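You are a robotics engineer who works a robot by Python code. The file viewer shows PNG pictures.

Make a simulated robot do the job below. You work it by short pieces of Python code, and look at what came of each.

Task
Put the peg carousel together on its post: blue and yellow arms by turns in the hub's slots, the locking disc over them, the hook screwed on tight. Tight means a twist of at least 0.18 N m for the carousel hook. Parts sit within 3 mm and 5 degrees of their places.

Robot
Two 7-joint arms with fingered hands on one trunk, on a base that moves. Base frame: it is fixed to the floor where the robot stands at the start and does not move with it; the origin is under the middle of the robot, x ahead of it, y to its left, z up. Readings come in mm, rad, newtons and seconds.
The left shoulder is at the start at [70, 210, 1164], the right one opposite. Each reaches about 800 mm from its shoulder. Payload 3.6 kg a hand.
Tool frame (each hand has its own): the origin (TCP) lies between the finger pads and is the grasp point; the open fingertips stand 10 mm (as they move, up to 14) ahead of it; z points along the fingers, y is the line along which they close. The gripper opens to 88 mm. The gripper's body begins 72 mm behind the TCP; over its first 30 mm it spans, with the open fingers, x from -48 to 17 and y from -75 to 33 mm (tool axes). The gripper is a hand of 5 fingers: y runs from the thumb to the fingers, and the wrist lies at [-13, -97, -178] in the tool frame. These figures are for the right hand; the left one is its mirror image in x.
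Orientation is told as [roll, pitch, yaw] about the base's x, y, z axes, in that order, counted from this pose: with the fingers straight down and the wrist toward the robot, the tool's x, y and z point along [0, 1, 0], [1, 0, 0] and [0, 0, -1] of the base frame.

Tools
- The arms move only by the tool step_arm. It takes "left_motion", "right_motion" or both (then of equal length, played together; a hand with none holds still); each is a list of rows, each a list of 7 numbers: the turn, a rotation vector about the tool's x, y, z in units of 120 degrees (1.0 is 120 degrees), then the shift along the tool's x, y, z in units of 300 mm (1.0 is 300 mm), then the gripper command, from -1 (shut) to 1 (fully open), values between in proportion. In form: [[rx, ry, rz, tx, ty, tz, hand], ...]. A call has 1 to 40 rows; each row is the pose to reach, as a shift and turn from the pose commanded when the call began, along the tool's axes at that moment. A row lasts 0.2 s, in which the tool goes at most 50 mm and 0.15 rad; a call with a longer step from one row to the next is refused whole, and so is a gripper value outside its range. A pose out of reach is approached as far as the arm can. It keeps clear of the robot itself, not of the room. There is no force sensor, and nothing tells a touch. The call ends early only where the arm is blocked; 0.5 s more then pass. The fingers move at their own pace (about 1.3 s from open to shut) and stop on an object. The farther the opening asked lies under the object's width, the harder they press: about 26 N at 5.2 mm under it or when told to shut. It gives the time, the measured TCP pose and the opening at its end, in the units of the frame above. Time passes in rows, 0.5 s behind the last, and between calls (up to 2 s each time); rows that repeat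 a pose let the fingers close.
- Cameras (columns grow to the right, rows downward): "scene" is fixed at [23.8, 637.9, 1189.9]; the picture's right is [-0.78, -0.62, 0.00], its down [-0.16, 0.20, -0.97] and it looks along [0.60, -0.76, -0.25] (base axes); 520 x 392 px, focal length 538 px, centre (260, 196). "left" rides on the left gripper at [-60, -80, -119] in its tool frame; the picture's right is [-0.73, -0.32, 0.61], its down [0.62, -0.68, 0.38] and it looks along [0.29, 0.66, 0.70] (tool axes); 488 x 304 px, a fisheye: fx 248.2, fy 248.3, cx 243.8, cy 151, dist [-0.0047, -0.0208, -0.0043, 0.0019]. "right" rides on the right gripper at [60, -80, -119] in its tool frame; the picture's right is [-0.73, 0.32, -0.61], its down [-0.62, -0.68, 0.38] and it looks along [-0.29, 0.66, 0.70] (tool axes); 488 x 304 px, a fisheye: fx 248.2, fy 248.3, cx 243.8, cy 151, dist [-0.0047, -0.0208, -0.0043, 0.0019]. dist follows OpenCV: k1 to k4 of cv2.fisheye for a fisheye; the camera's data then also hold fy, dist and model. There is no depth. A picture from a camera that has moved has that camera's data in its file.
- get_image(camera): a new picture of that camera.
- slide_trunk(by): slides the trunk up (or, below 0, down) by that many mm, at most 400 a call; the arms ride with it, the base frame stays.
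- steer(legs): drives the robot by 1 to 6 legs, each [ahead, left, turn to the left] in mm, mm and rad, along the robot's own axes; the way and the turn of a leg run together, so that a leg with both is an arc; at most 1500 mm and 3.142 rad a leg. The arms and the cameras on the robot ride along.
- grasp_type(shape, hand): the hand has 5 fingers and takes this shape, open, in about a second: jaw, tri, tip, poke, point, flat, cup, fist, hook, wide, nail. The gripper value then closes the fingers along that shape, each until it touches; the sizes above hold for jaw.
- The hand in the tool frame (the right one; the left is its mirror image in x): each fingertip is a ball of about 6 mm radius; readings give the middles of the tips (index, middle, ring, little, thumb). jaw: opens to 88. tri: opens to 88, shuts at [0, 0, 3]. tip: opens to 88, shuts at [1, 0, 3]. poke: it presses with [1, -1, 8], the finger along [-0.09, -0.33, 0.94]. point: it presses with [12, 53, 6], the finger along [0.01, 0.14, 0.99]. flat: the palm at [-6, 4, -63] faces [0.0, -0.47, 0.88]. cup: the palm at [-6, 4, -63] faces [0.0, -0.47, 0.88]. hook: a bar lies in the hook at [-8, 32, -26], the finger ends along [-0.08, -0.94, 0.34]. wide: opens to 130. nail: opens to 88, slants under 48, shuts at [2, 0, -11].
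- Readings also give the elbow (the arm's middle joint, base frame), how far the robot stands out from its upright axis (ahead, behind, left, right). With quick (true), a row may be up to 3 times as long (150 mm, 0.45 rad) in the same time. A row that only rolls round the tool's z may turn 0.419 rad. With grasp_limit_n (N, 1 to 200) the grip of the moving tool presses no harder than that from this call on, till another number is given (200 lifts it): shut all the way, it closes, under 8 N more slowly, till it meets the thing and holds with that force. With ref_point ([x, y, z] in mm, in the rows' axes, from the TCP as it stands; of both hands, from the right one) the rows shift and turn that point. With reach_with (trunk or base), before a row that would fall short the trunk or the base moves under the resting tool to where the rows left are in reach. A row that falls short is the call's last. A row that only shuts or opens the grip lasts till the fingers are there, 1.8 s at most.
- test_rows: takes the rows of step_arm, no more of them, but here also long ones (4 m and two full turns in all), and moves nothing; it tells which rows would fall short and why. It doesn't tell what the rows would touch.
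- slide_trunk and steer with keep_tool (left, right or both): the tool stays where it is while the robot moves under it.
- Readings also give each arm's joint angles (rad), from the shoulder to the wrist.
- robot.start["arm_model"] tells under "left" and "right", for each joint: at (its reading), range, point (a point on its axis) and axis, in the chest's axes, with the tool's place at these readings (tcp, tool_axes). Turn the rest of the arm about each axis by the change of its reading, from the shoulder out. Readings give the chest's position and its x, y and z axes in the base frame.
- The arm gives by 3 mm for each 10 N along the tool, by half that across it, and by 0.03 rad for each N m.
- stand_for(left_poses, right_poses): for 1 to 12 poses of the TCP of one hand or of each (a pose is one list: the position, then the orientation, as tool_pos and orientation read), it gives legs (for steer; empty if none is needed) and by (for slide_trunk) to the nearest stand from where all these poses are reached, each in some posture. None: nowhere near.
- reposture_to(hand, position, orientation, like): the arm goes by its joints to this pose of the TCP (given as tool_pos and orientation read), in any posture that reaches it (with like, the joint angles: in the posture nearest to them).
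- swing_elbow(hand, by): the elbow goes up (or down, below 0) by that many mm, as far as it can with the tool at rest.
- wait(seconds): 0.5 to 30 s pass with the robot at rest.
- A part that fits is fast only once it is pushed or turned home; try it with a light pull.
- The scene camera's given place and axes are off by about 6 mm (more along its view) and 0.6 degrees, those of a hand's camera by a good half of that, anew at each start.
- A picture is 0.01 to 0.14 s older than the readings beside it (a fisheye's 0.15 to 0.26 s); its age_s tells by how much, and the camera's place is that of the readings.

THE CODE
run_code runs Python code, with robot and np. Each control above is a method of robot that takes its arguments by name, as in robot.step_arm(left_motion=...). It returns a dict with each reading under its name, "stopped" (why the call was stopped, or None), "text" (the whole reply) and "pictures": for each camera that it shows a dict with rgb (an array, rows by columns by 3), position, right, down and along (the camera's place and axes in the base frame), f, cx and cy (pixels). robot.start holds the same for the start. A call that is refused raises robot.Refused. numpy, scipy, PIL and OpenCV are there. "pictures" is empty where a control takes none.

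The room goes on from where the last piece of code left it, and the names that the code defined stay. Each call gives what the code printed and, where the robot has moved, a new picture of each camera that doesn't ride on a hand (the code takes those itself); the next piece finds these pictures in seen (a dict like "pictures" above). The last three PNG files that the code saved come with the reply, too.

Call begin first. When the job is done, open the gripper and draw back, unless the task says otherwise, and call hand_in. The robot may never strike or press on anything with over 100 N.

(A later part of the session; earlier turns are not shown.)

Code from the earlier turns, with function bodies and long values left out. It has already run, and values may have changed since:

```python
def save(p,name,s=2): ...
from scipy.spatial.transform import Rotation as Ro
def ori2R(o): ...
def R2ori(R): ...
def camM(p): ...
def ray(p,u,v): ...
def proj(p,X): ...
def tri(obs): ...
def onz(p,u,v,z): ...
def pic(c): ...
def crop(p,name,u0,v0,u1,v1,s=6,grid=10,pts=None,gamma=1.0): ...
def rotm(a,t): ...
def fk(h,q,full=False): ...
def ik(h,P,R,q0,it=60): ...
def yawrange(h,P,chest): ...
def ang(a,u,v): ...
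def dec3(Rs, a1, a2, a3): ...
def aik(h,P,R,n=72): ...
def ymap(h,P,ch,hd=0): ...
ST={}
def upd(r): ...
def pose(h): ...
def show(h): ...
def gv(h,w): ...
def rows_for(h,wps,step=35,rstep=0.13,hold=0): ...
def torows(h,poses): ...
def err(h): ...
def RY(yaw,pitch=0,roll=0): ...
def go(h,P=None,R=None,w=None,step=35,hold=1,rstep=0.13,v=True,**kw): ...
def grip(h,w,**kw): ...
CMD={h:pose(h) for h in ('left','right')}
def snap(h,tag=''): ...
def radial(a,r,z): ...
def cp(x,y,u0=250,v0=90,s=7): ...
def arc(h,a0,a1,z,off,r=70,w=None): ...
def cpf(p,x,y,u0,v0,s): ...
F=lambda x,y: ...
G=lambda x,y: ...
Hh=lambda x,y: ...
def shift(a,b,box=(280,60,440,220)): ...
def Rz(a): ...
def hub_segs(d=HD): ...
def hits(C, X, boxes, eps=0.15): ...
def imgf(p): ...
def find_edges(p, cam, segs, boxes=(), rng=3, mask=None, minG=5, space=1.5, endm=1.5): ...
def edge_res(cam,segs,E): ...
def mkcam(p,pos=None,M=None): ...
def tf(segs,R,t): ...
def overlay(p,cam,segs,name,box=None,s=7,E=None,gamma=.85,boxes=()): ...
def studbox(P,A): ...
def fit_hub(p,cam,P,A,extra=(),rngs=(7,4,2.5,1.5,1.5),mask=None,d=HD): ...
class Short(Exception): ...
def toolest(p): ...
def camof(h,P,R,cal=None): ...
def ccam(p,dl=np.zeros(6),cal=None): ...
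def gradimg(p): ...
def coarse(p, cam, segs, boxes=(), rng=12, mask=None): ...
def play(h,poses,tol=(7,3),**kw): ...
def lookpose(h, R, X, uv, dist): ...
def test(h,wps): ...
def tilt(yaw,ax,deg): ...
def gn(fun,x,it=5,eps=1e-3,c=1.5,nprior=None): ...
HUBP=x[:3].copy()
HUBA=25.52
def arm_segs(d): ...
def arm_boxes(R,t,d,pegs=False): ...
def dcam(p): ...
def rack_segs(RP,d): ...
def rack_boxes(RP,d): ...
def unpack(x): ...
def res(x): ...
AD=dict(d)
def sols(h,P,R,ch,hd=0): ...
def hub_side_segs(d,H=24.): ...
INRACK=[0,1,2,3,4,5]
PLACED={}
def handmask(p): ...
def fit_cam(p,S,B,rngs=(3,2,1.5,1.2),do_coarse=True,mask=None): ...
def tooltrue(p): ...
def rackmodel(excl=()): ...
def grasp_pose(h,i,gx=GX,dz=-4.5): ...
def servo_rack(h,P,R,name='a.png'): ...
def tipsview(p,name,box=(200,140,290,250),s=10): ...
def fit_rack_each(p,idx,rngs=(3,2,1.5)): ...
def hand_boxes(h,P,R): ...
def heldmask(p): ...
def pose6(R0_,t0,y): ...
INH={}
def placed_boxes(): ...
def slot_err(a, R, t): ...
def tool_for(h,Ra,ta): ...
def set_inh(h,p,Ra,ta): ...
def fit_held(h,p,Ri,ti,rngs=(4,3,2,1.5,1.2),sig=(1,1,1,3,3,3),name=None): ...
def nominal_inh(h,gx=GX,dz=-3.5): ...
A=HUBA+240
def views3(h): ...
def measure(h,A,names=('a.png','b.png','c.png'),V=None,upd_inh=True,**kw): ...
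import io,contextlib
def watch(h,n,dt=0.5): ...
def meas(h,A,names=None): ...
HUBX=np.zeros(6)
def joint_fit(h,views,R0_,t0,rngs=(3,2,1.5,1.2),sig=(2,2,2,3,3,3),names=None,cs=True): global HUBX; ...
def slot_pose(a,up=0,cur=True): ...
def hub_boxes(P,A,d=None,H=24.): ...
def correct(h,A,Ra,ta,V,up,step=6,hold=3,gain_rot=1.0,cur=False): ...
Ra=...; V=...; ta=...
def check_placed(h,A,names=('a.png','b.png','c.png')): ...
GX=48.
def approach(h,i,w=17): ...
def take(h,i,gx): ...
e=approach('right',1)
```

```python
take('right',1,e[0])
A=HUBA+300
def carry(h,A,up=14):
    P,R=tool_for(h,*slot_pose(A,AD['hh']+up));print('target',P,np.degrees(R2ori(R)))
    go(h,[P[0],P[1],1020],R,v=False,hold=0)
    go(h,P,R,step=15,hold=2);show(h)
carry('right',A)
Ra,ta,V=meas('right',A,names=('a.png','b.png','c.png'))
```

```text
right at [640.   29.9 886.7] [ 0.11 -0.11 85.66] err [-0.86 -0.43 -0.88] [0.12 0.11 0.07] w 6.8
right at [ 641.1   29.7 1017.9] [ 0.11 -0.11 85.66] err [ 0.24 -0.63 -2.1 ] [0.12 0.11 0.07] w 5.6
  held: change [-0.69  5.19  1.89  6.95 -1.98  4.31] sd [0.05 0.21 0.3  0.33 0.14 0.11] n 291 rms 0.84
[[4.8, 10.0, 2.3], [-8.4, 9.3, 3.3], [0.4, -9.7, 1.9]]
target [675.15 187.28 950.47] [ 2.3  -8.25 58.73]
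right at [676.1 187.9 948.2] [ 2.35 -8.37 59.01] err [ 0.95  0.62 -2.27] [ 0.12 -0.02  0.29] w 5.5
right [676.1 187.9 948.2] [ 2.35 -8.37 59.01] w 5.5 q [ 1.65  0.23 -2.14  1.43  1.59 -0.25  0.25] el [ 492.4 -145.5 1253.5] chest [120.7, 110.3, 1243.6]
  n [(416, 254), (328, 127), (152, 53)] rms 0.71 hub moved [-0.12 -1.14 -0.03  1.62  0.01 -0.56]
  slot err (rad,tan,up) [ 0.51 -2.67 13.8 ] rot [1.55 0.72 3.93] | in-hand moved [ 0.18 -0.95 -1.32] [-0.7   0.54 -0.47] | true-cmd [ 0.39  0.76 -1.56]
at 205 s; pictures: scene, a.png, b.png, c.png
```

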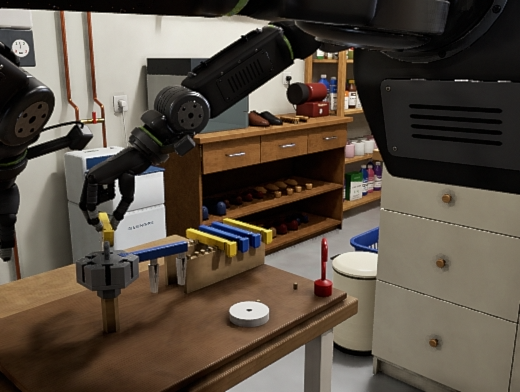

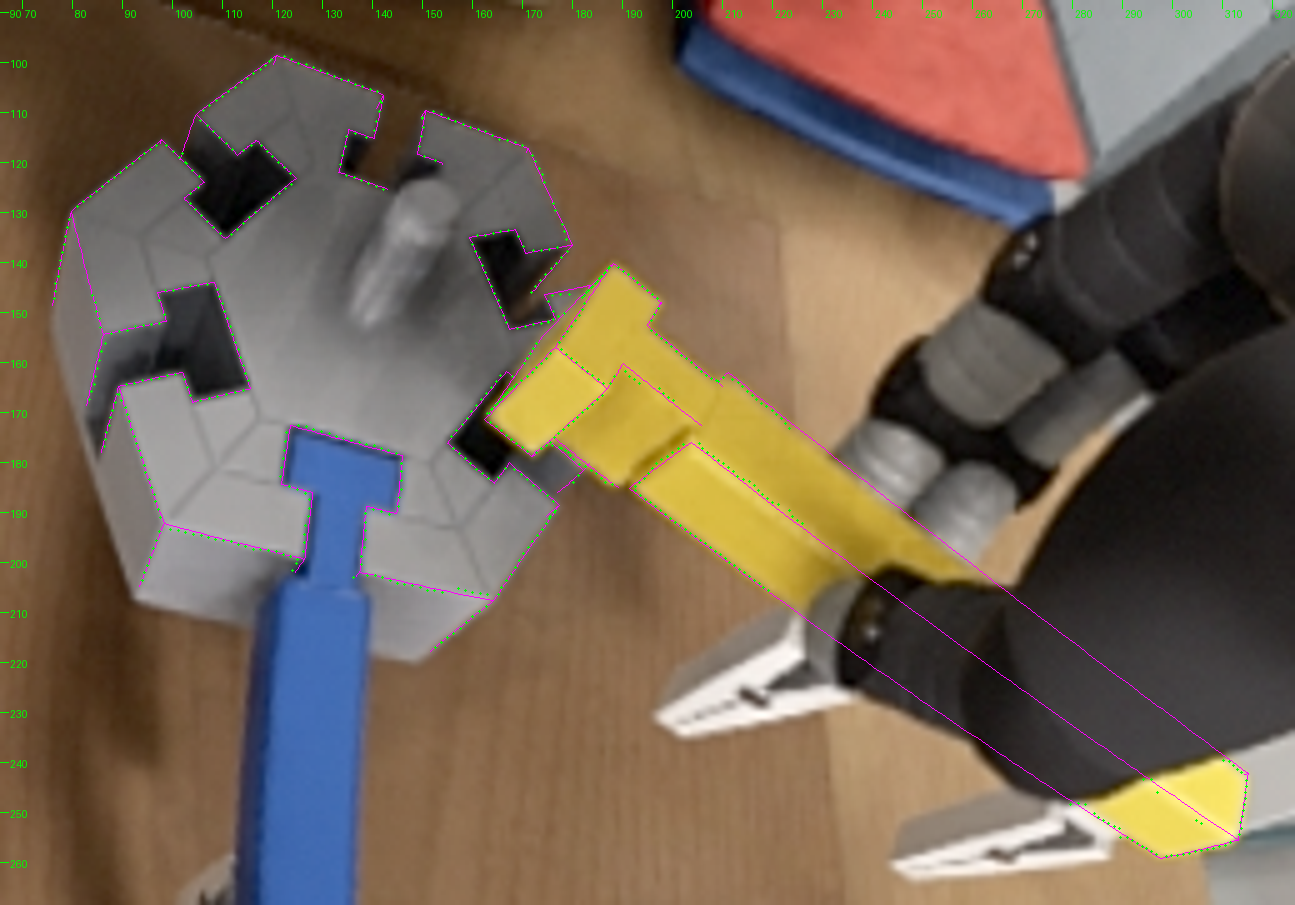

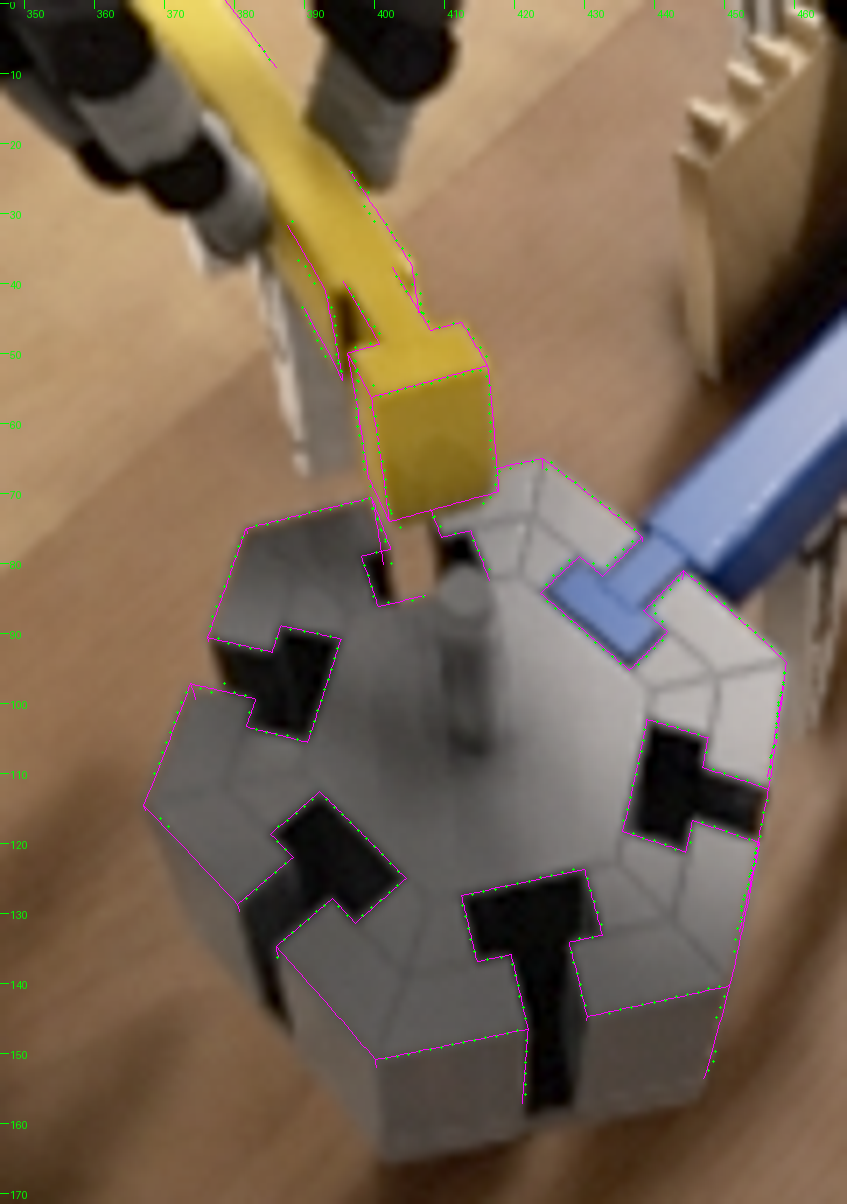

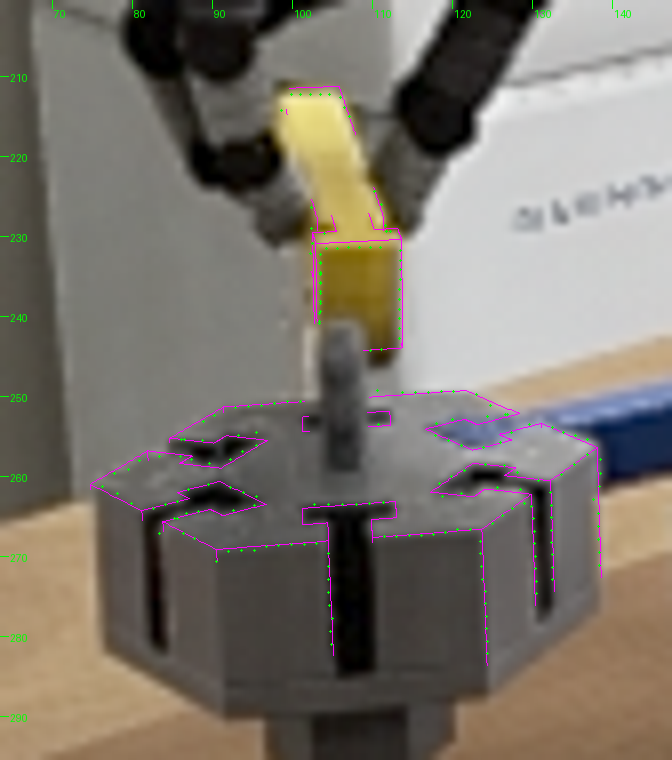

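```python
def correct2(h,A,Ra,ta,V,up,hubx,step=3,hold=1,gain_rot=1.0,extra=(0,0)):
    global HUBX
    sv=HUBX.copy();HUBX=hubx;Rs,ts=slot_pose(A,AD['hh']+up);HUBX=sv
    ts=ts+Rs@[extra[0],extra[1],0]
    Pt,Rt=tooltrue(V[0]); Ri,ti=Rt.T@Ra,Rt.T@(ta-Pt)
    rv=Ro.from_matrix(Rs.T@Ra).as_rotvec()*(1-gain_rot); Rn=Rs@Ro.from_rotvec(rv).as_matrix(); hb=np.array([AD['hl']/2,0,-AD['hh']])
    ts=ts+Rs@hb-Rn@hb; Rs=Rn
    Rn=Rs@Ri.T; Pn=ts-Rn@ti; Pc,Rc=V[0]['cmd']
    return go(h,Pc+Pn-Pt,Rn@Rt.T@Rc,step=step,hold=hold,v=False)
def qmeas(h,A,names=None):
    with contextlib.redirect_stdout(io.StringIO()): Ra,ta,V=meas(h,A,names)
    e,r=slot_err(A,Ra,ta);print(ST['clock'],'err',e,'rot',r,'hub',HUBX,'tool',np.degrees(R2ori(CMD[h][1])),'inh',INH[h][1]);return Ra,ta,V
def insert(h,A,st,rest,maxit=14):
    Ra,ta,V=st;stuck=0
    for it in range(maxit):
        e,r=slot_err(A,Ra,ta);lat=np.abs(e[:2]).max()
        if e[2]<-19.6: return True,(Ra,ta,V)
        if e[2]>8: up=5;g=1
        elif e[2]>2.5: up=(3.8 if lat>1.3 or np.abs(r).max()>2.5 else 0.3);g=.8 if up>3 else .3
        elif e[2]>-1.5: up=(e[2]-2.5 if lat<0.55 else max(e[2]-0.5,-0.5));g=.6
        else: up=max(e[2]-5,-21);g=.6
        correct2(h,A,Ra,ta,V,up,rest,gain_rot=g,step=3 if e[2]<8 else 6)
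        Ra,ta,V=qmeas(h,A)
        e2,_=slot_err(A,Ra,ta)
        if e2[2]>up+1.5 and e2[2]>-19:
            stuck+=1
            if stuck>=3: print('stuck');return False,(Ra,ta,V)
    return False,(Ra,ta,V)
REST=HUBX.copy()
ok,st=insert('right',A,(Ra,ta,V),REST);print(ok)
st=measure('right',A,V=st[2])
```

```text
205.6 err [0.45 0.48 5.58] rot [ 0.59 -0.06  0.38] hub [-0.18 -1.21 -0.03  1.55  0.08 -0.76] tool [ 1.73 -6.62 54.88] inh [45.8   1.03 -2.79]
206.6 err [ 0.58  2.3  -3.84] rot [-0.52 -0.39 -1.24] hub [-0.3  -0.94  0.02  1.54 -0.36 -0.57] tool [ 1.74 -6.47 54.83] inh [45.03  3.84  0.3 ]
207.5 err [ 0.57  3.07 -8.43] rot [ 3.91  0.91 -1.78] hub [-0.52 -0.28  0.03  0.79 -0.66 -1.78] tool [ 2.16 -6.71 55.54] inh [44.88  4.88 -0.22]
208.5 err [-0.22  0.8  -8.51] rot [ 3.42  3.03 -1.71] hub [-0.31 -0.24 -0.05  0.55 -0.37 -2.56] tool [ 2.28 -4.55 57.34] inh [45.58  5.42 -3.92]
209.6 err [ -0.44   0.6  -11.94] rot [ 3.37  3.86 -0.66] hub [-0.16 -0.52 -0.05  0.64  0.01 -2.65] tool [ 1.13 -2.8  59.63] inh [44.39  6.3  -6.05]
211.0 err [ -0.43   0.61 -12.32] rot [ 3.11  4.2  -0.5 ] hub [ 0.48 -0.77  0.16  1.56  1.11 -0.45] tool [-0.68 -1.06 61.32] inh [42.95  5.92 -9.41]
stuck
False
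  n [(502, 213), (299, 74), (162, 22)] rms 0.65 hub moved [ 0.49 -0.78  0.16  1.56  1.1  -0.45]
  slot err (rad,tan,up) [ -0.43   0.6  -12.3 ] rot [ 3.12  4.22 -0.5 ] | in-hand moved [ 0.   -0.01 -0.02] [-0.01  0.01 -0.01] | true-cmd [-0.68  1.5   0.54]
at 211 s; pictures: scene, a.png, b.png, c.png
```

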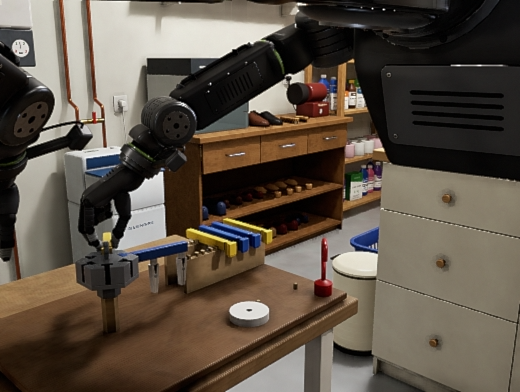

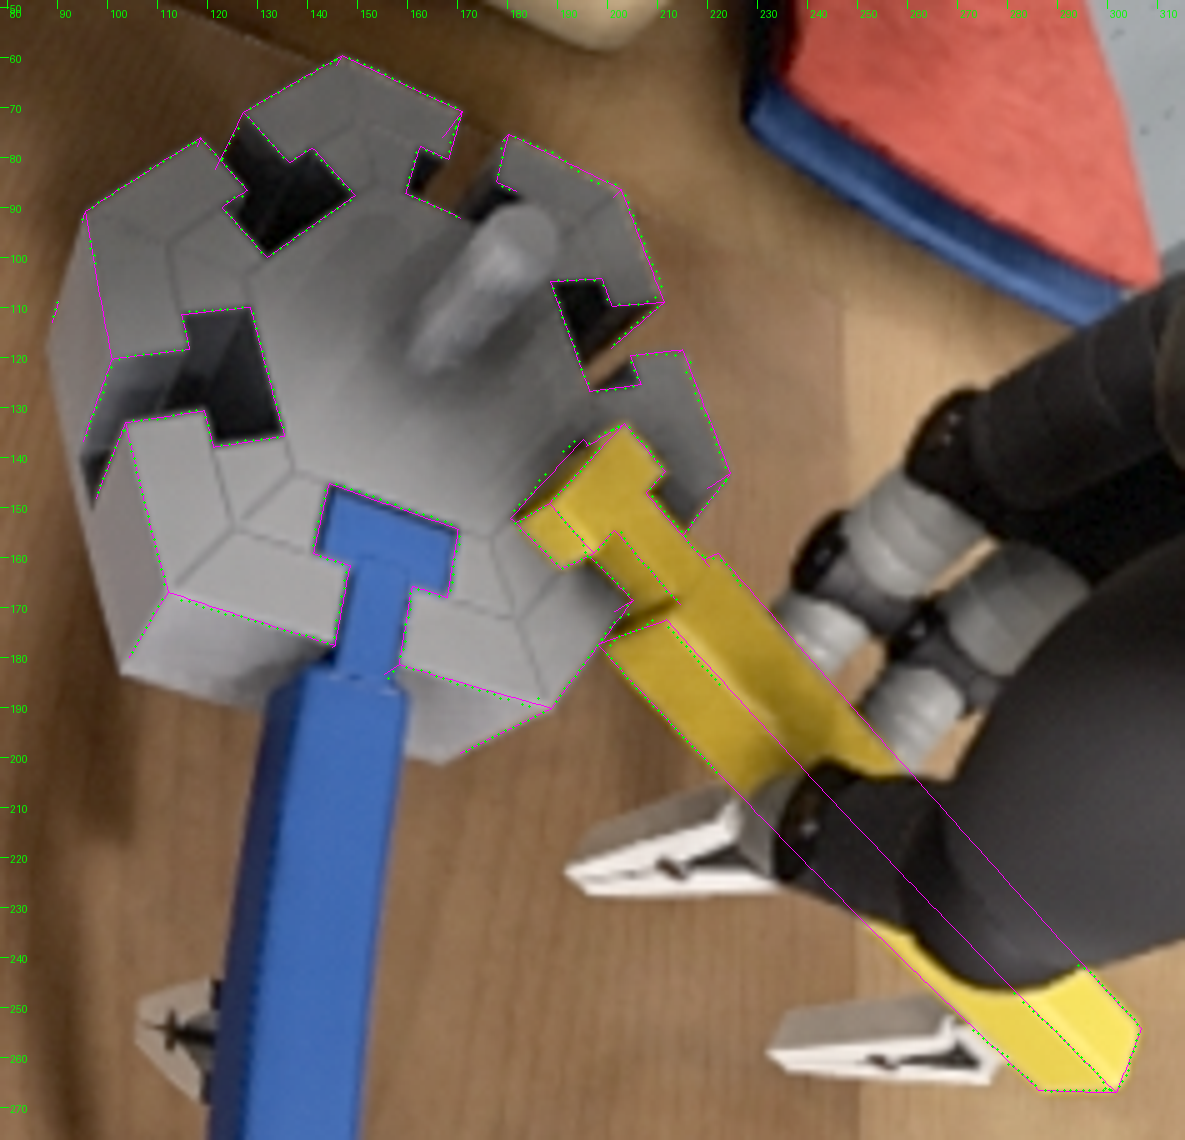

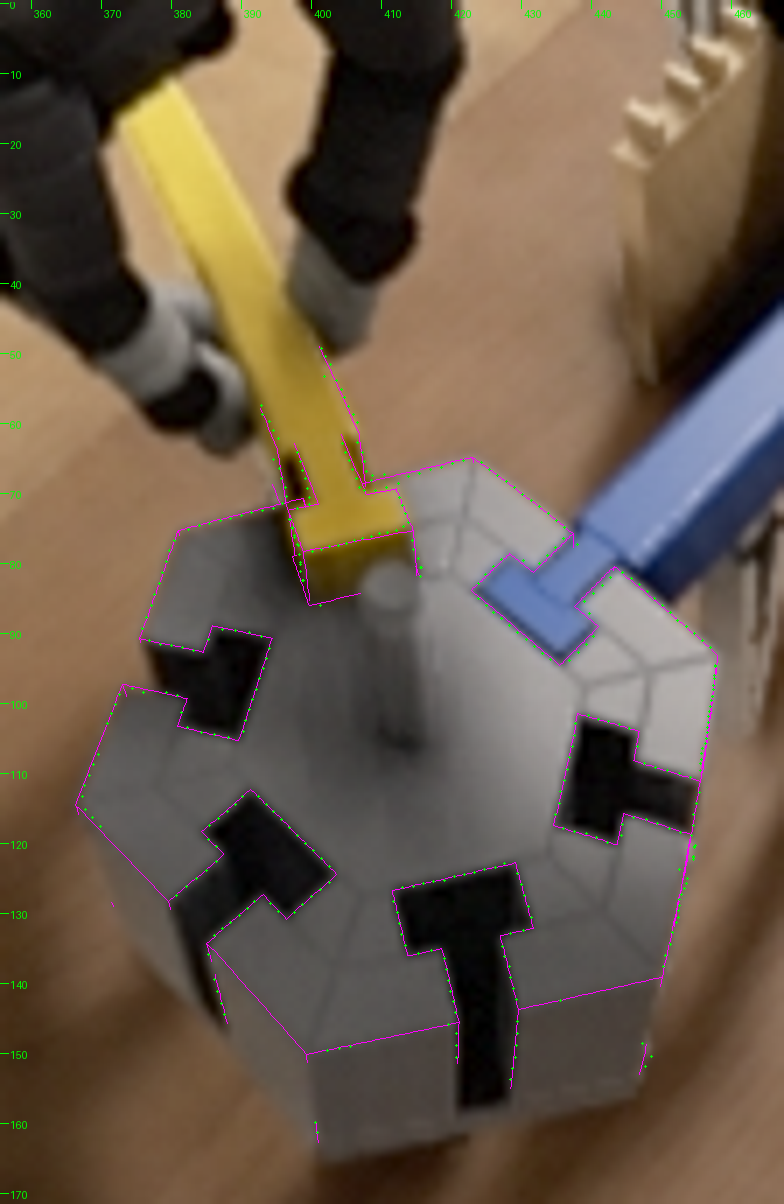

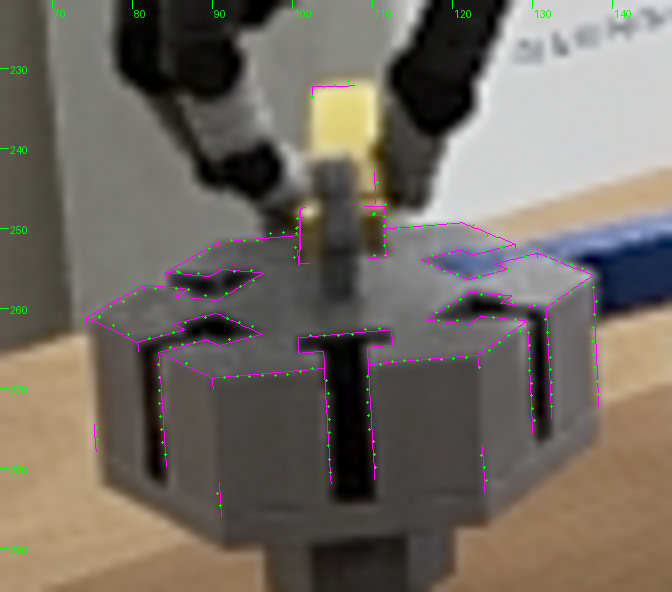

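```python
def meas(h,A,names=None):
    V=views3(h)
    with contextlib.redirect_stdout(io.StringIO()): INH[h]=fit_held(h,V[0],*INH[h],rngs=(5,3,2),sig=(1,2,.08,.3,.2,4))
    return measure(h,A,names=names,V=V)
Ra,ta,V=st
correct2('right',A,Ra,ta,V,-12.3,REST,step=1.5,hold=2);Ra,ta,V=qmeas('right',A,names=('a.png','b.png',None))
```

```text
212.3 err [  0.49  -0.08 -17.21] rot [-1.28 -1.54 -0.25] hub [-0.06 -0.62  0.05  1.02 -0.08 -1.86] tool [-5.46  1.94 61.66] inh [43.64  6.97 -8.08]
at 212 s; pictures: scene, a.png, b.png
```

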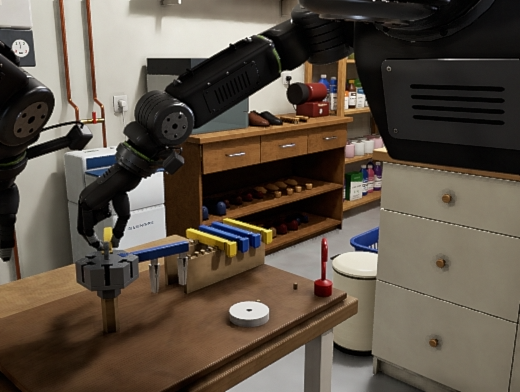

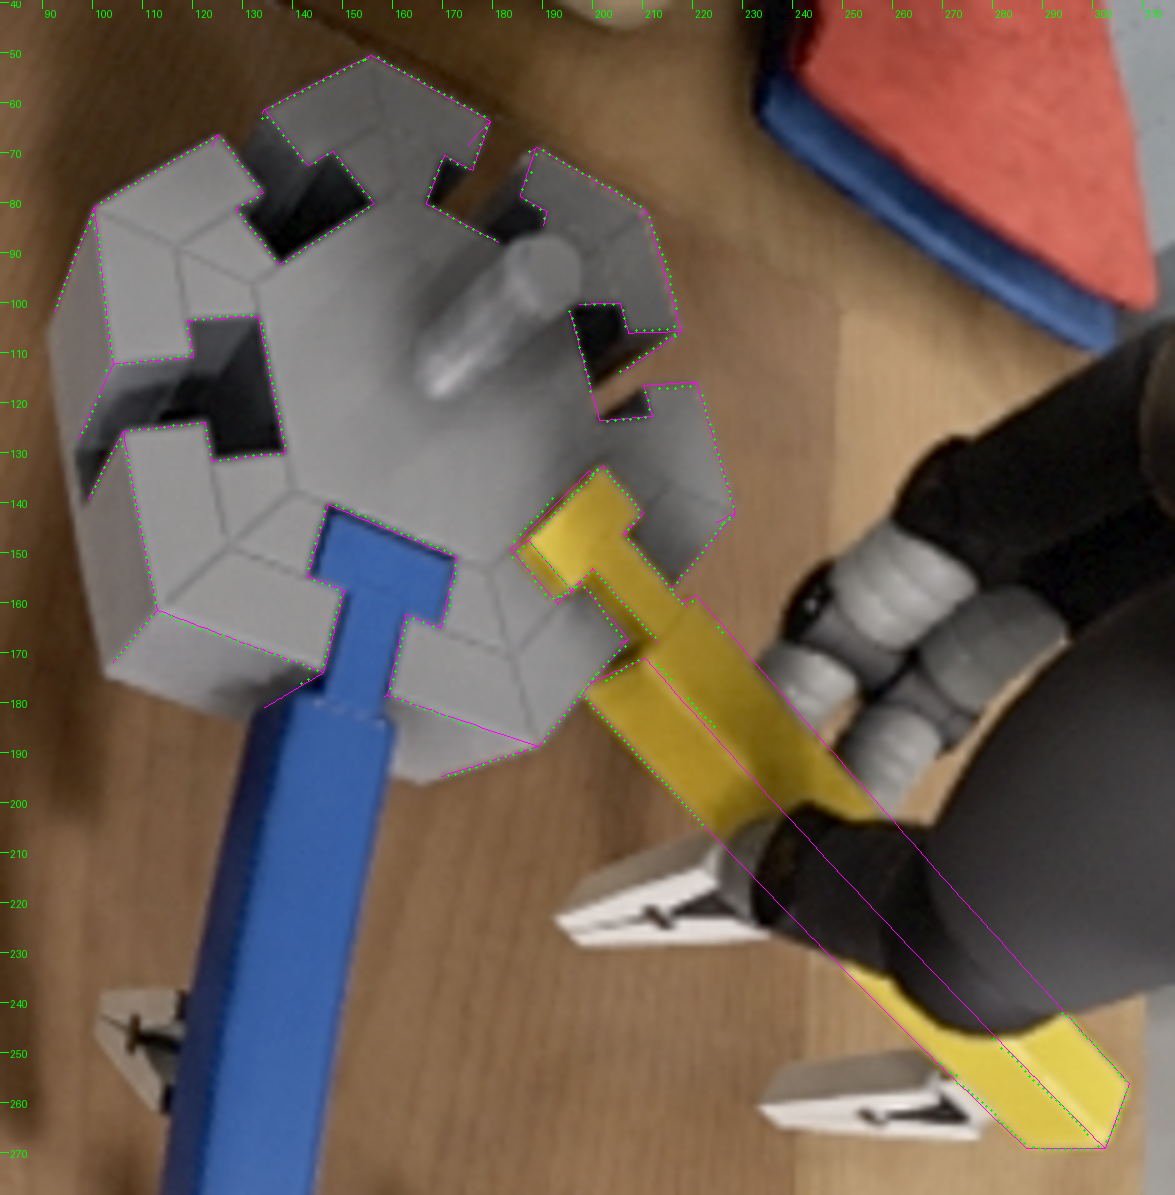

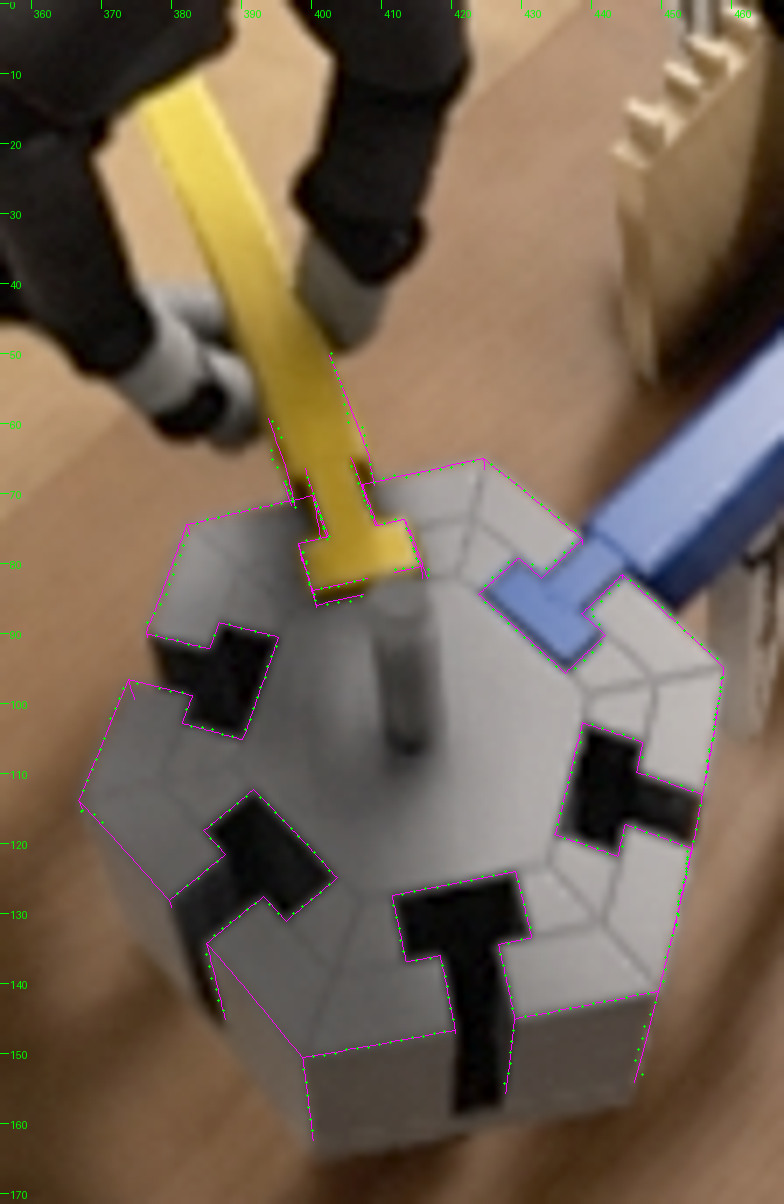

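```python
correct2('right',A,Ra,ta,V,-20.8,REST,step=1.5,hold=2,gain_rot=.4);Ra,ta,V=qmeas('right',A,names=('a.png','b.png',None))
```

```text
213.4 err [ -0.24   0.06 -20.02] rot [-0.84 -0.37  0.62] hub [-0.09 -0.6   0.03  1.03 -0.13 -1.75] tool [-4.79  1.15 62.3 ] inh [43.56  6.83 -8.36]
at 213 s; pictures: scene, a.png, b.png
```

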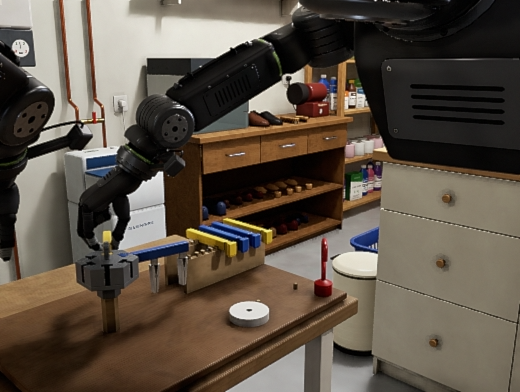

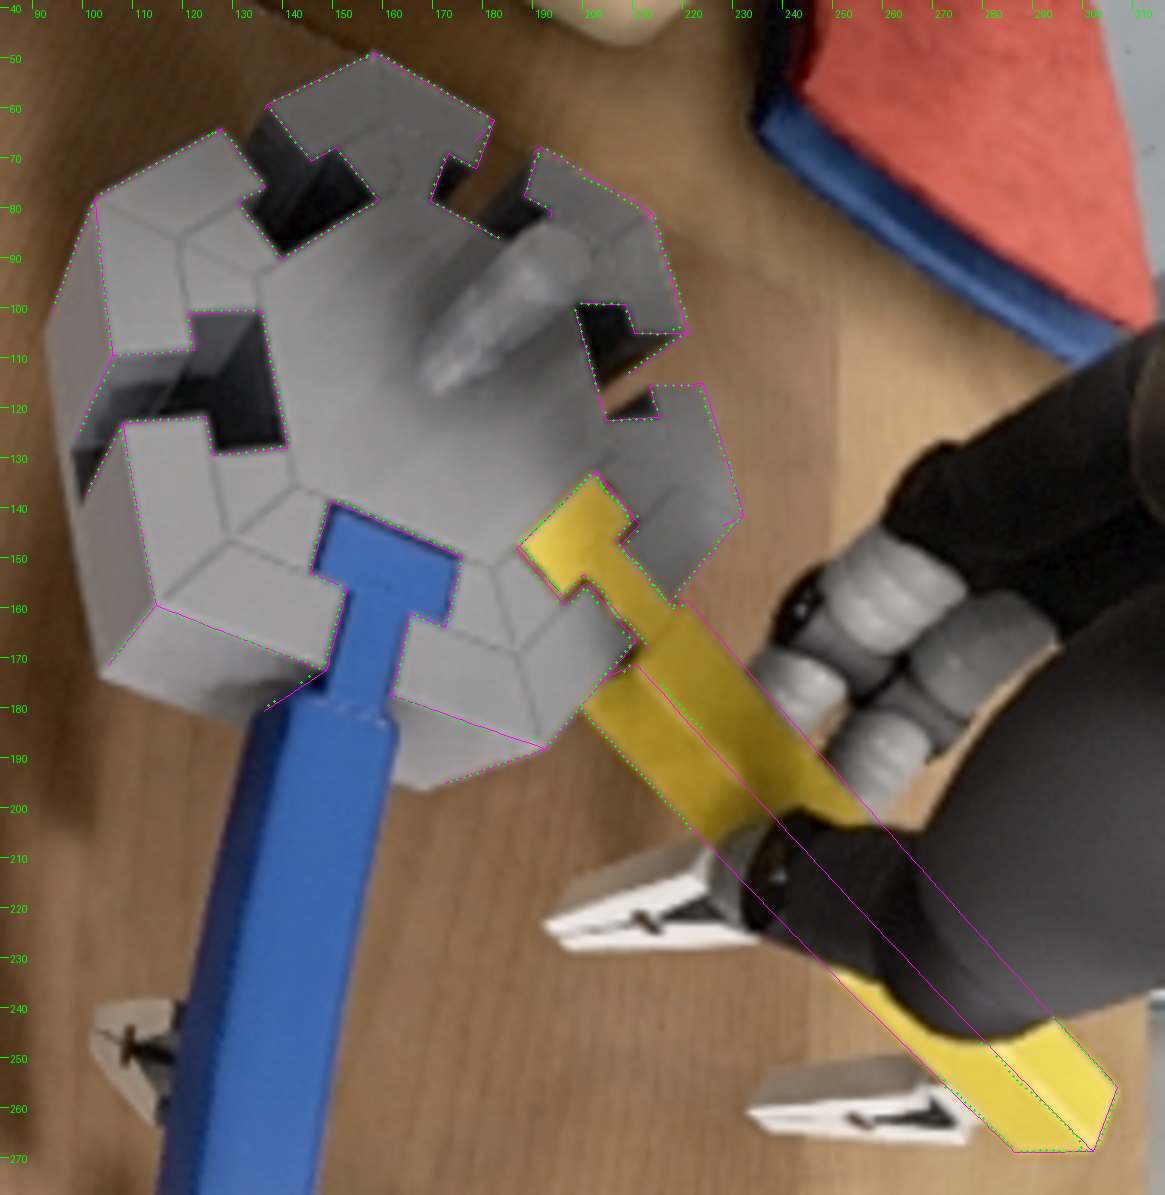

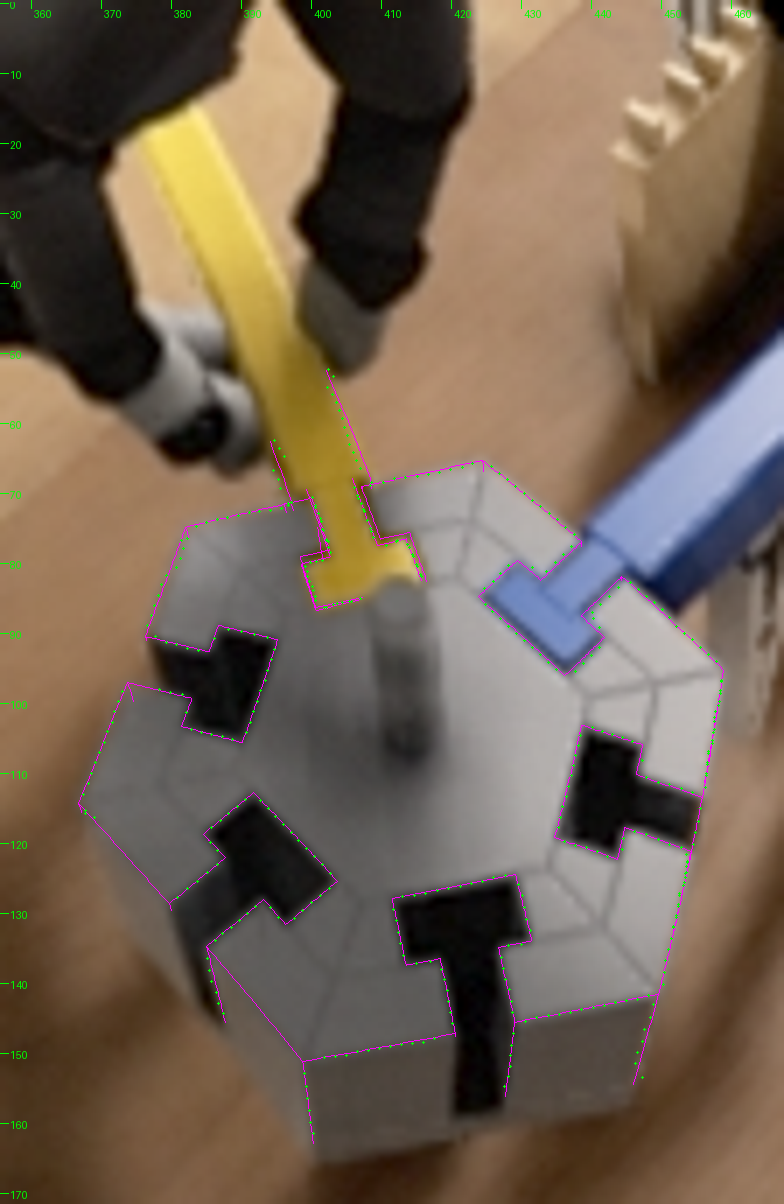

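```python
grip('right',26)
go('right',CMD['right'][0]+[0,0,45],step=8,hold=2)
PLACED[A]=check_placed('right',A,names=('a.png',None,None))
def TL(yaw,t=5): return RY(yaw)@rotm([1,0,0],np.radians(-t))
print(np.degrees(R2ori(TL(0))))
def best(h,X,R,ch,hd=0):
    Rb=Rz(hd);Q,m,EL=aik(h,Rb.T@(np.array(X)-ch),Rb.T@R,n=120);k=Q[:,5]<0
    return round(float(m[k].max()),2) if k.any() else None
for bx,by in [(120,108),(120,50),(120,10),(70,30),(120,230),(120,270),(80,270),(150,250)]:
  for cz in (1180,1260,1340):
    ch=np.array([bx,by,cz])
    print(bx,by,cz,[(nm,best(h,X,R,ch)) for nm,h,X,R in [('LY6','left',grasp_pose('left',5)[0],RY(-94.4)),('LB5','left',grasp_pose('left',4)[0],RY(-94.4)),('L25','left',radial(25.5,68,918),TL(-64.5)),('L85','left',radial(85.5,68,918),TL(-4.5)),('L145','left',radial(145.5,68,918),TL(55.5)),('L145up','left',radial(145.5,68,1020),TL(55.5)),('R205','right',radial(205.5,68,918),TL(-64.5)),('R205up','right',radial(205.5,68,1020),TL(-64.5)),('RY3','right',grasp_pose('right',2)[0],RY(85.6))]])
```

```text
right at [672.9 189.4 916. ] [-4.93  1.32 62.51] err [-1.5   0.22 -1.5 ] [-0.22 -0.05  0.21] w 26.7
right at [673.4 188.9 960.6] [-4.87  1.26 62.34] err [-1.   -0.28 -1.9 ] [-0.14 -0.02  0.04] w 26.7
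  n [(447, 284), (354, 111), (152, 30)] rms 0.69 hub moved [ 0.41 -0.88  0.14  1.32  0.64 -0.84]
placed 325.52 [ -0.17   0.24 -20.01] [ 1.39  2.03 -0.37]
[ 0. -5.  0.]
120 108 1180 [('LY6', None), ('LB5', 0.31), ('L25', 0.73), ('L85', 0.39), ('L145', 0.08), ('L145up', 0.1), ('R205', None), ('R205up', None), ('RY3', 0.64)]
120 108 1260 [('LY6', None), ('LB5', None), ('L25', 0.81), ('L85', 0.48), ('L145', 0.05), ('L145up', 0.08), ('R205', None), ('R205up', None), ('RY3', 0.68)]
120 108 1340 [('LY6', None), ('LB5', None), ('L25', 0.84), ('L85', 0.57), ('L145', 0.06), ('L145up', 0.05), ('R205', None), ('R205up', None), ('RY3', 0.7)]
120 50 1180 [('LY6', 0.42), ('LB5', 0.51), ('L25', 0.69), ('L85', 0.41), ('L145', 0.04), ('L145up', 0.05), ('R205', None), ('R205up', None), ('RY3', 0.67)]
120 50 1260 [('LY6', 0.34), ('LB5', 0.44), ('L25', 0.73), ('L85', 0.53), ('L145', 0.03), ('L145up', 0.04), ('R205', None), ('R205up', None), ('RY3', 0.73)]
120 50 1340 [('LY6', None), ('LB5', None), ('L25', 0.74), ('L85', 0.7), ('L145', 0.04), ('L145up', 0.03), ('R205', None), ('R205up', None), ('RY3', 0.75)]
120 10 1180 [('LY6', 0.55), ('LB5', 0.62), ('L25', 0.62), ('L85', 0.45), ('L145', 0.02), ('L145up', 0.03), ('R205', None), ('R205up', None), ('RY3', 0.68)]
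120 10 1260 [('LY6', 0.48), ('LB5', 0.57), ('L25', 0.66), ('L85', 0.57), ('L145', 0.01), ('L145up', 0.03), ('R205', None), ('R205up', None), ('RY3', 0.72)]
120 10 1340 [('LY6', 0.33), ('LB5', 0.43), ('L25', 0.66), ('L85', 0.76), ('L145', 0.05), ('L145up', 0.01), ('R205', None), ('R205up', None), ('RY3', 0.71)]
70 30 1180 [('LY6', 0.32), ('LB5', 0.42), ('L25', 0.56), ('L85', 0.61), ('L145', 0.05), ('L145up', 0.06), ('R205', None), ('R205up', None), ('RY3', 0.6)]
70 30 1260 [('LY6', None), ('LB5', None), ('L25', 0.58), ('L85', 0.7), ('L145', 0.08), ('L145up', 0.05), ('R205', None), ('R205up', None), ('RY3', 0.63)]
70 30 1340 [('LY6', None), ('LB5', None), ('L25', 0.55), ('L85', 0.8), ('L145', 0.12), ('L145up', 0.07), ('R205', None), ('R205up', None), ('RY3', 0.54)]
120 230 1180 [('LY6', None), ('LB5', None), ('L25', 0.79), ('L85', 0.35), ('L145', 0.02), ('L145up', 0.11), ('R205', None), ('R205up', None), ('RY3', 0.5)]
120 230 1260 [('LY6', None), ('LB5', None), ('L25', 0.85), ('L85', 0.35), ('L145', None), ('L145up', 0.06), ('R205', None), ('R205up', None), ('RY3', 0.54)]
120 230 1340 [('LY6', None), ('LB5', None), ('L25', 0.83), ('L85', 0.4), ('L145', None), ('L145up', None), ('R205', None), ('R205up', None), ('RY3', 0.54)]
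120 270 1180 [('LY6', None), ('LB5', None), ('L25', 0.8), ('L85', 0.34), ('L145', None), ('L145up', None), ('R205', 0.11), ('R205up', 0.14), ('RY3', 0.44)]
120 270 1260 [('LY6', None), ('LB5', None), ('L25', 0.82), ('L85', 0.33), ('L145', None), ('L145up', None), ('R205', 0.08), ('R205up', 0.1), ('RY3', 0.48)]
120 270 1340 [('LY6', None), ('LB5', None), ('L25', 0.73), ('L85', 0.37), ('L145', None), ('L145up', None), ('R205', 0.06), ('R205up', 0.08), ('RY3', 0.48)]
80 270 1180 [('LY6', None), ('LB5', None), ('L25', 0.76), ('L85', 0.4), ('L145', None), ('L145up', None), ('R205', 0.1), ('R205up', 0.11), ('RY3', 0.35)]
80 270 1260 [('LY6', None), ('LB5', None), ('L25', 0.72), ('L85', 0.41), ('L145', None), ('L145up', None), ('R205', 0.08), ('R205up', 0.11), ('RY3', 0.38)]
80 270 1340 [('LY6', None), ('LB5', None), ('L25', 0.6), ('L85', 0.46), ('L145', None), ('L145up', None), ('R205', 0.06), ('R205up', 0.09), ('RY3', 0.3)]
150 250 1180 [('LY6', None), ('LB5', None), ('L25', 0.79), ('L85', 0.3), ('L145', None), ('L145up', None), ('R205', None), ('R205up', 0.06), ('RY3', 0.52)]
150 250 1260 [('LY6', None), ('LB5', None), ('L25', 0.85), ('L85', 0.29), ('L145', None), ('L145up', None), ('R205', None), ('R205up', 0.02), ('RY3', 0.57)]
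150 250 1340 [('LY6', None), ('LB5', None), ('L25', 0.85), ('L85', 0.31), ('L145', None), ('L145up', None), ('R205', None), ('R205up', None), ('RY3', 0.59)]
at 217 s; pictures: scene, a.png
```

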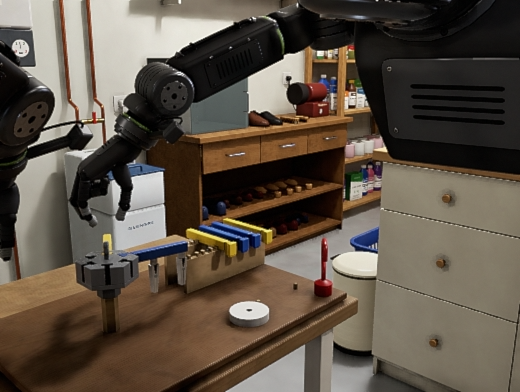

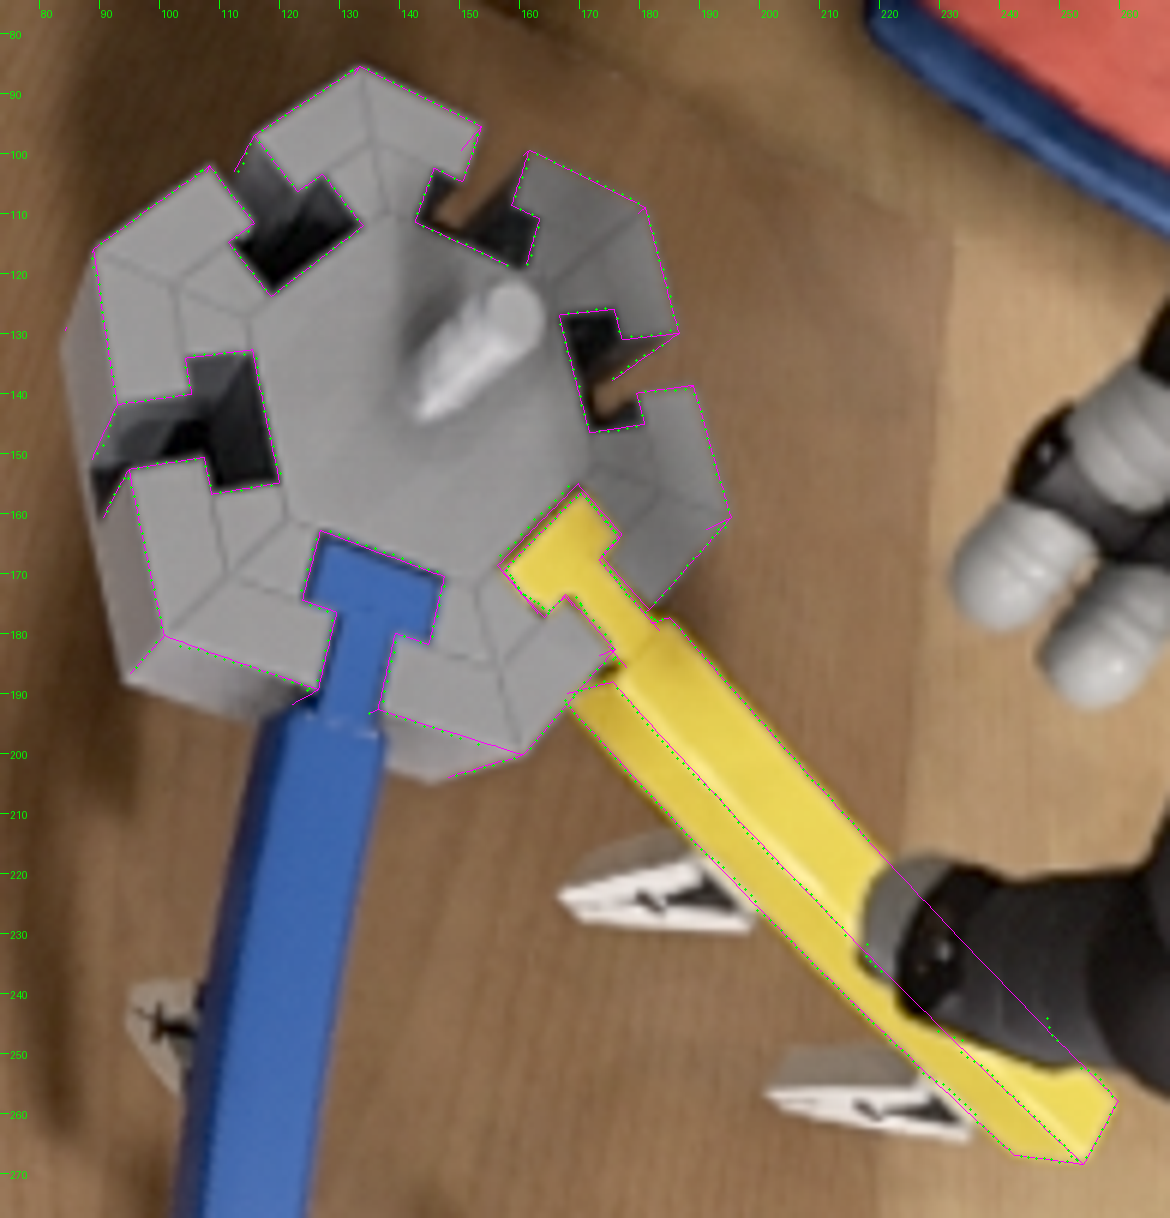

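```python
for nm,h,X,R,ys,hds in [('L145','left',radial(145.5,68,918),TL(55.5),(-150,-100,-50,0,50,100,150),(0,15,30)),('R205','right',radial(205.5,68,918),TL(-64.5),(250,300,350,400,450,500,550),(0,-15,-30))]:
    for bx in (40,110):
        for hd in hds:
            for cz in (1180,1300):
                print(nm,'x',bx,'hd',hd,'cz',cz,[(by,best(h,X,R,np.array([bx,by,cz]),hd)) for by in ys])
print(ST['chest position'])
```

```text
L145 x 40 hd 0 cz 1180 [(-150, 0.21), (-100, 0.15), (-50, 0.1), (0, 0.09), (50, 0.09), (100, 0.1), (150, 0.12)]
L145 x 40 hd 0 cz 1300 [(-150, 0.29), (-100, 0.23), (-50, 0.18), (0, 0.14), (50, 0.12), (100, 0.11), (150, 0.11)]
L145 x 40 hd 15 cz 1180 [(-150, 0.28), (-100, 0.23), (-50, 0.19), (0, 0.19), (50, 0.18), (100, 0.17), (150, None)]
L145 x 40 hd 15 cz 1300 [(-150, 0.36), (-100, 0.29), (-50, 0.24), (0, 0.21), (50, 0.19), (100, 0.17), (150, None)]
L145 x 40 hd 30 cz 1180 [(-150, 0.35), (-100, 0.32), (-50, 0.28), (0, 0.25), (50, None), (100, None), (150, None)]
L145 x 40 hd 30 cz 1300 [(-150, 0.43), (-100, 0.38), (-50, 0.32), (0, 0.21), (50, None), (100, None), (150, None)]
L145 x 110 hd 0 cz 1180 [(-150, 0.32), (-100, 0.22), (-50, 0.13), (0, 0.03), (50, 0.04), (100, 0.06), (150, 0.11)]
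L145 x 110 hd 0 cz 1300 [(-150, 0.21), (-100, 0.12), (-50, 0.07), (0, 0.06), (50, 0.03), (100, 0.05), (150, 0.07)]
L145 x 110 hd 15 cz 1180 [(-150, 0.19), (-100, 0.15), (-50, 0.13), (0, 0.14), (50, 0.14), (100, 0.16), (150, 0.03)]
L145 x 110 hd 15 cz 1300 [(-150, 0.27), (-100, 0.2), (-50, 0.16), (0, 0.13), (50, 0.11), (100, 0.12), (150, None)]
L145 x 110 hd 30 cz 1180 [(-150, 0.29), (-100, 0.25), (-50, 0.24), (0, 0.22), (50, 0.12), (100, None), (150, None)]
L145 x 110 hd 30 cz 1300 [(-150, 0.34), (-100, 0.28), (-50, 0.23), (0, 0.21), (50, 0.07), (100, None), (150, None)]
R205 x 40 hd 0 cz 1180 [(250, 0.04), (300, 0.09), (350, 0.08), (400, 0.07), (450, 0.07), (500, 0.05), (550, 0.11)]
R205 x 40 hd 0 cz 1300 [(250, 0.0), (300, 0.08), (350, 0.08), (400, 0.09), (450, 0.1), (500, 0.13), (550, 0.17)]
R205 x 40 hd -15 cz 1180 [(250, None), (300, None), (350, 0.04), (400, 0.13), (450, 0.15), (500, 0.16), (550, 0.16)]
R205 x 40 hd -15 cz 1300 [(250, None), (300, None), (350, None), (400, 0.15), (450, 0.16), (500, 0.18), (550, 0.21)]
R205 x 40 hd -30 cz 1180 [(250, None), (300, None), (350, None), (400, None), (450, None), (500, 0.22), (550, 0.23)]
R205 x 40 hd -30 cz 1300 [(250, None), (300, None), (350, None), (400, None), (450, None), (500, 0.19), (550, 0.28)]
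R205 x 110 hd 0 cz 1180 [(250, 0.03), (300, 0.1), (350, 0.07), (400, 0.04), (450, 0.01), (500, 0.07), (550, 0.14)]
R205 x 110 hd 0 cz 1300 [(250, None), (300, 0.06), (350, 0.05), (400, 0.05), (450, 0.04), (500, 0.03), (550, 0.07)]
R205 x 110 hd -15 cz 1180 [(250, None), (300, None), (350, 0.06), (400, 0.13), (450, 0.12), (500, 0.1), (550, 0.11)]
R205 x 110 hd -15 cz 1300 [(250, None), (300, None), (350, 0.01), (400, 0.09), (450, 0.1), (500, 0.12), (550, 0.14)]
R205 x 110 hd -30 cz 1180 [(250, None), (300, None), (350, None), (400, None), (450, 0.13), (500, 0.19), (550, 0.21)]
R205 x 110 hd -30 cz 1300 [(250, None), (300, None), (350, None), (400, None), (450, 0.1), (500, 0.19), (550, 0.21)]
[119.8, 110.2, 1260.5]
at 217 s; pictures: none, as the robot has not moved
```

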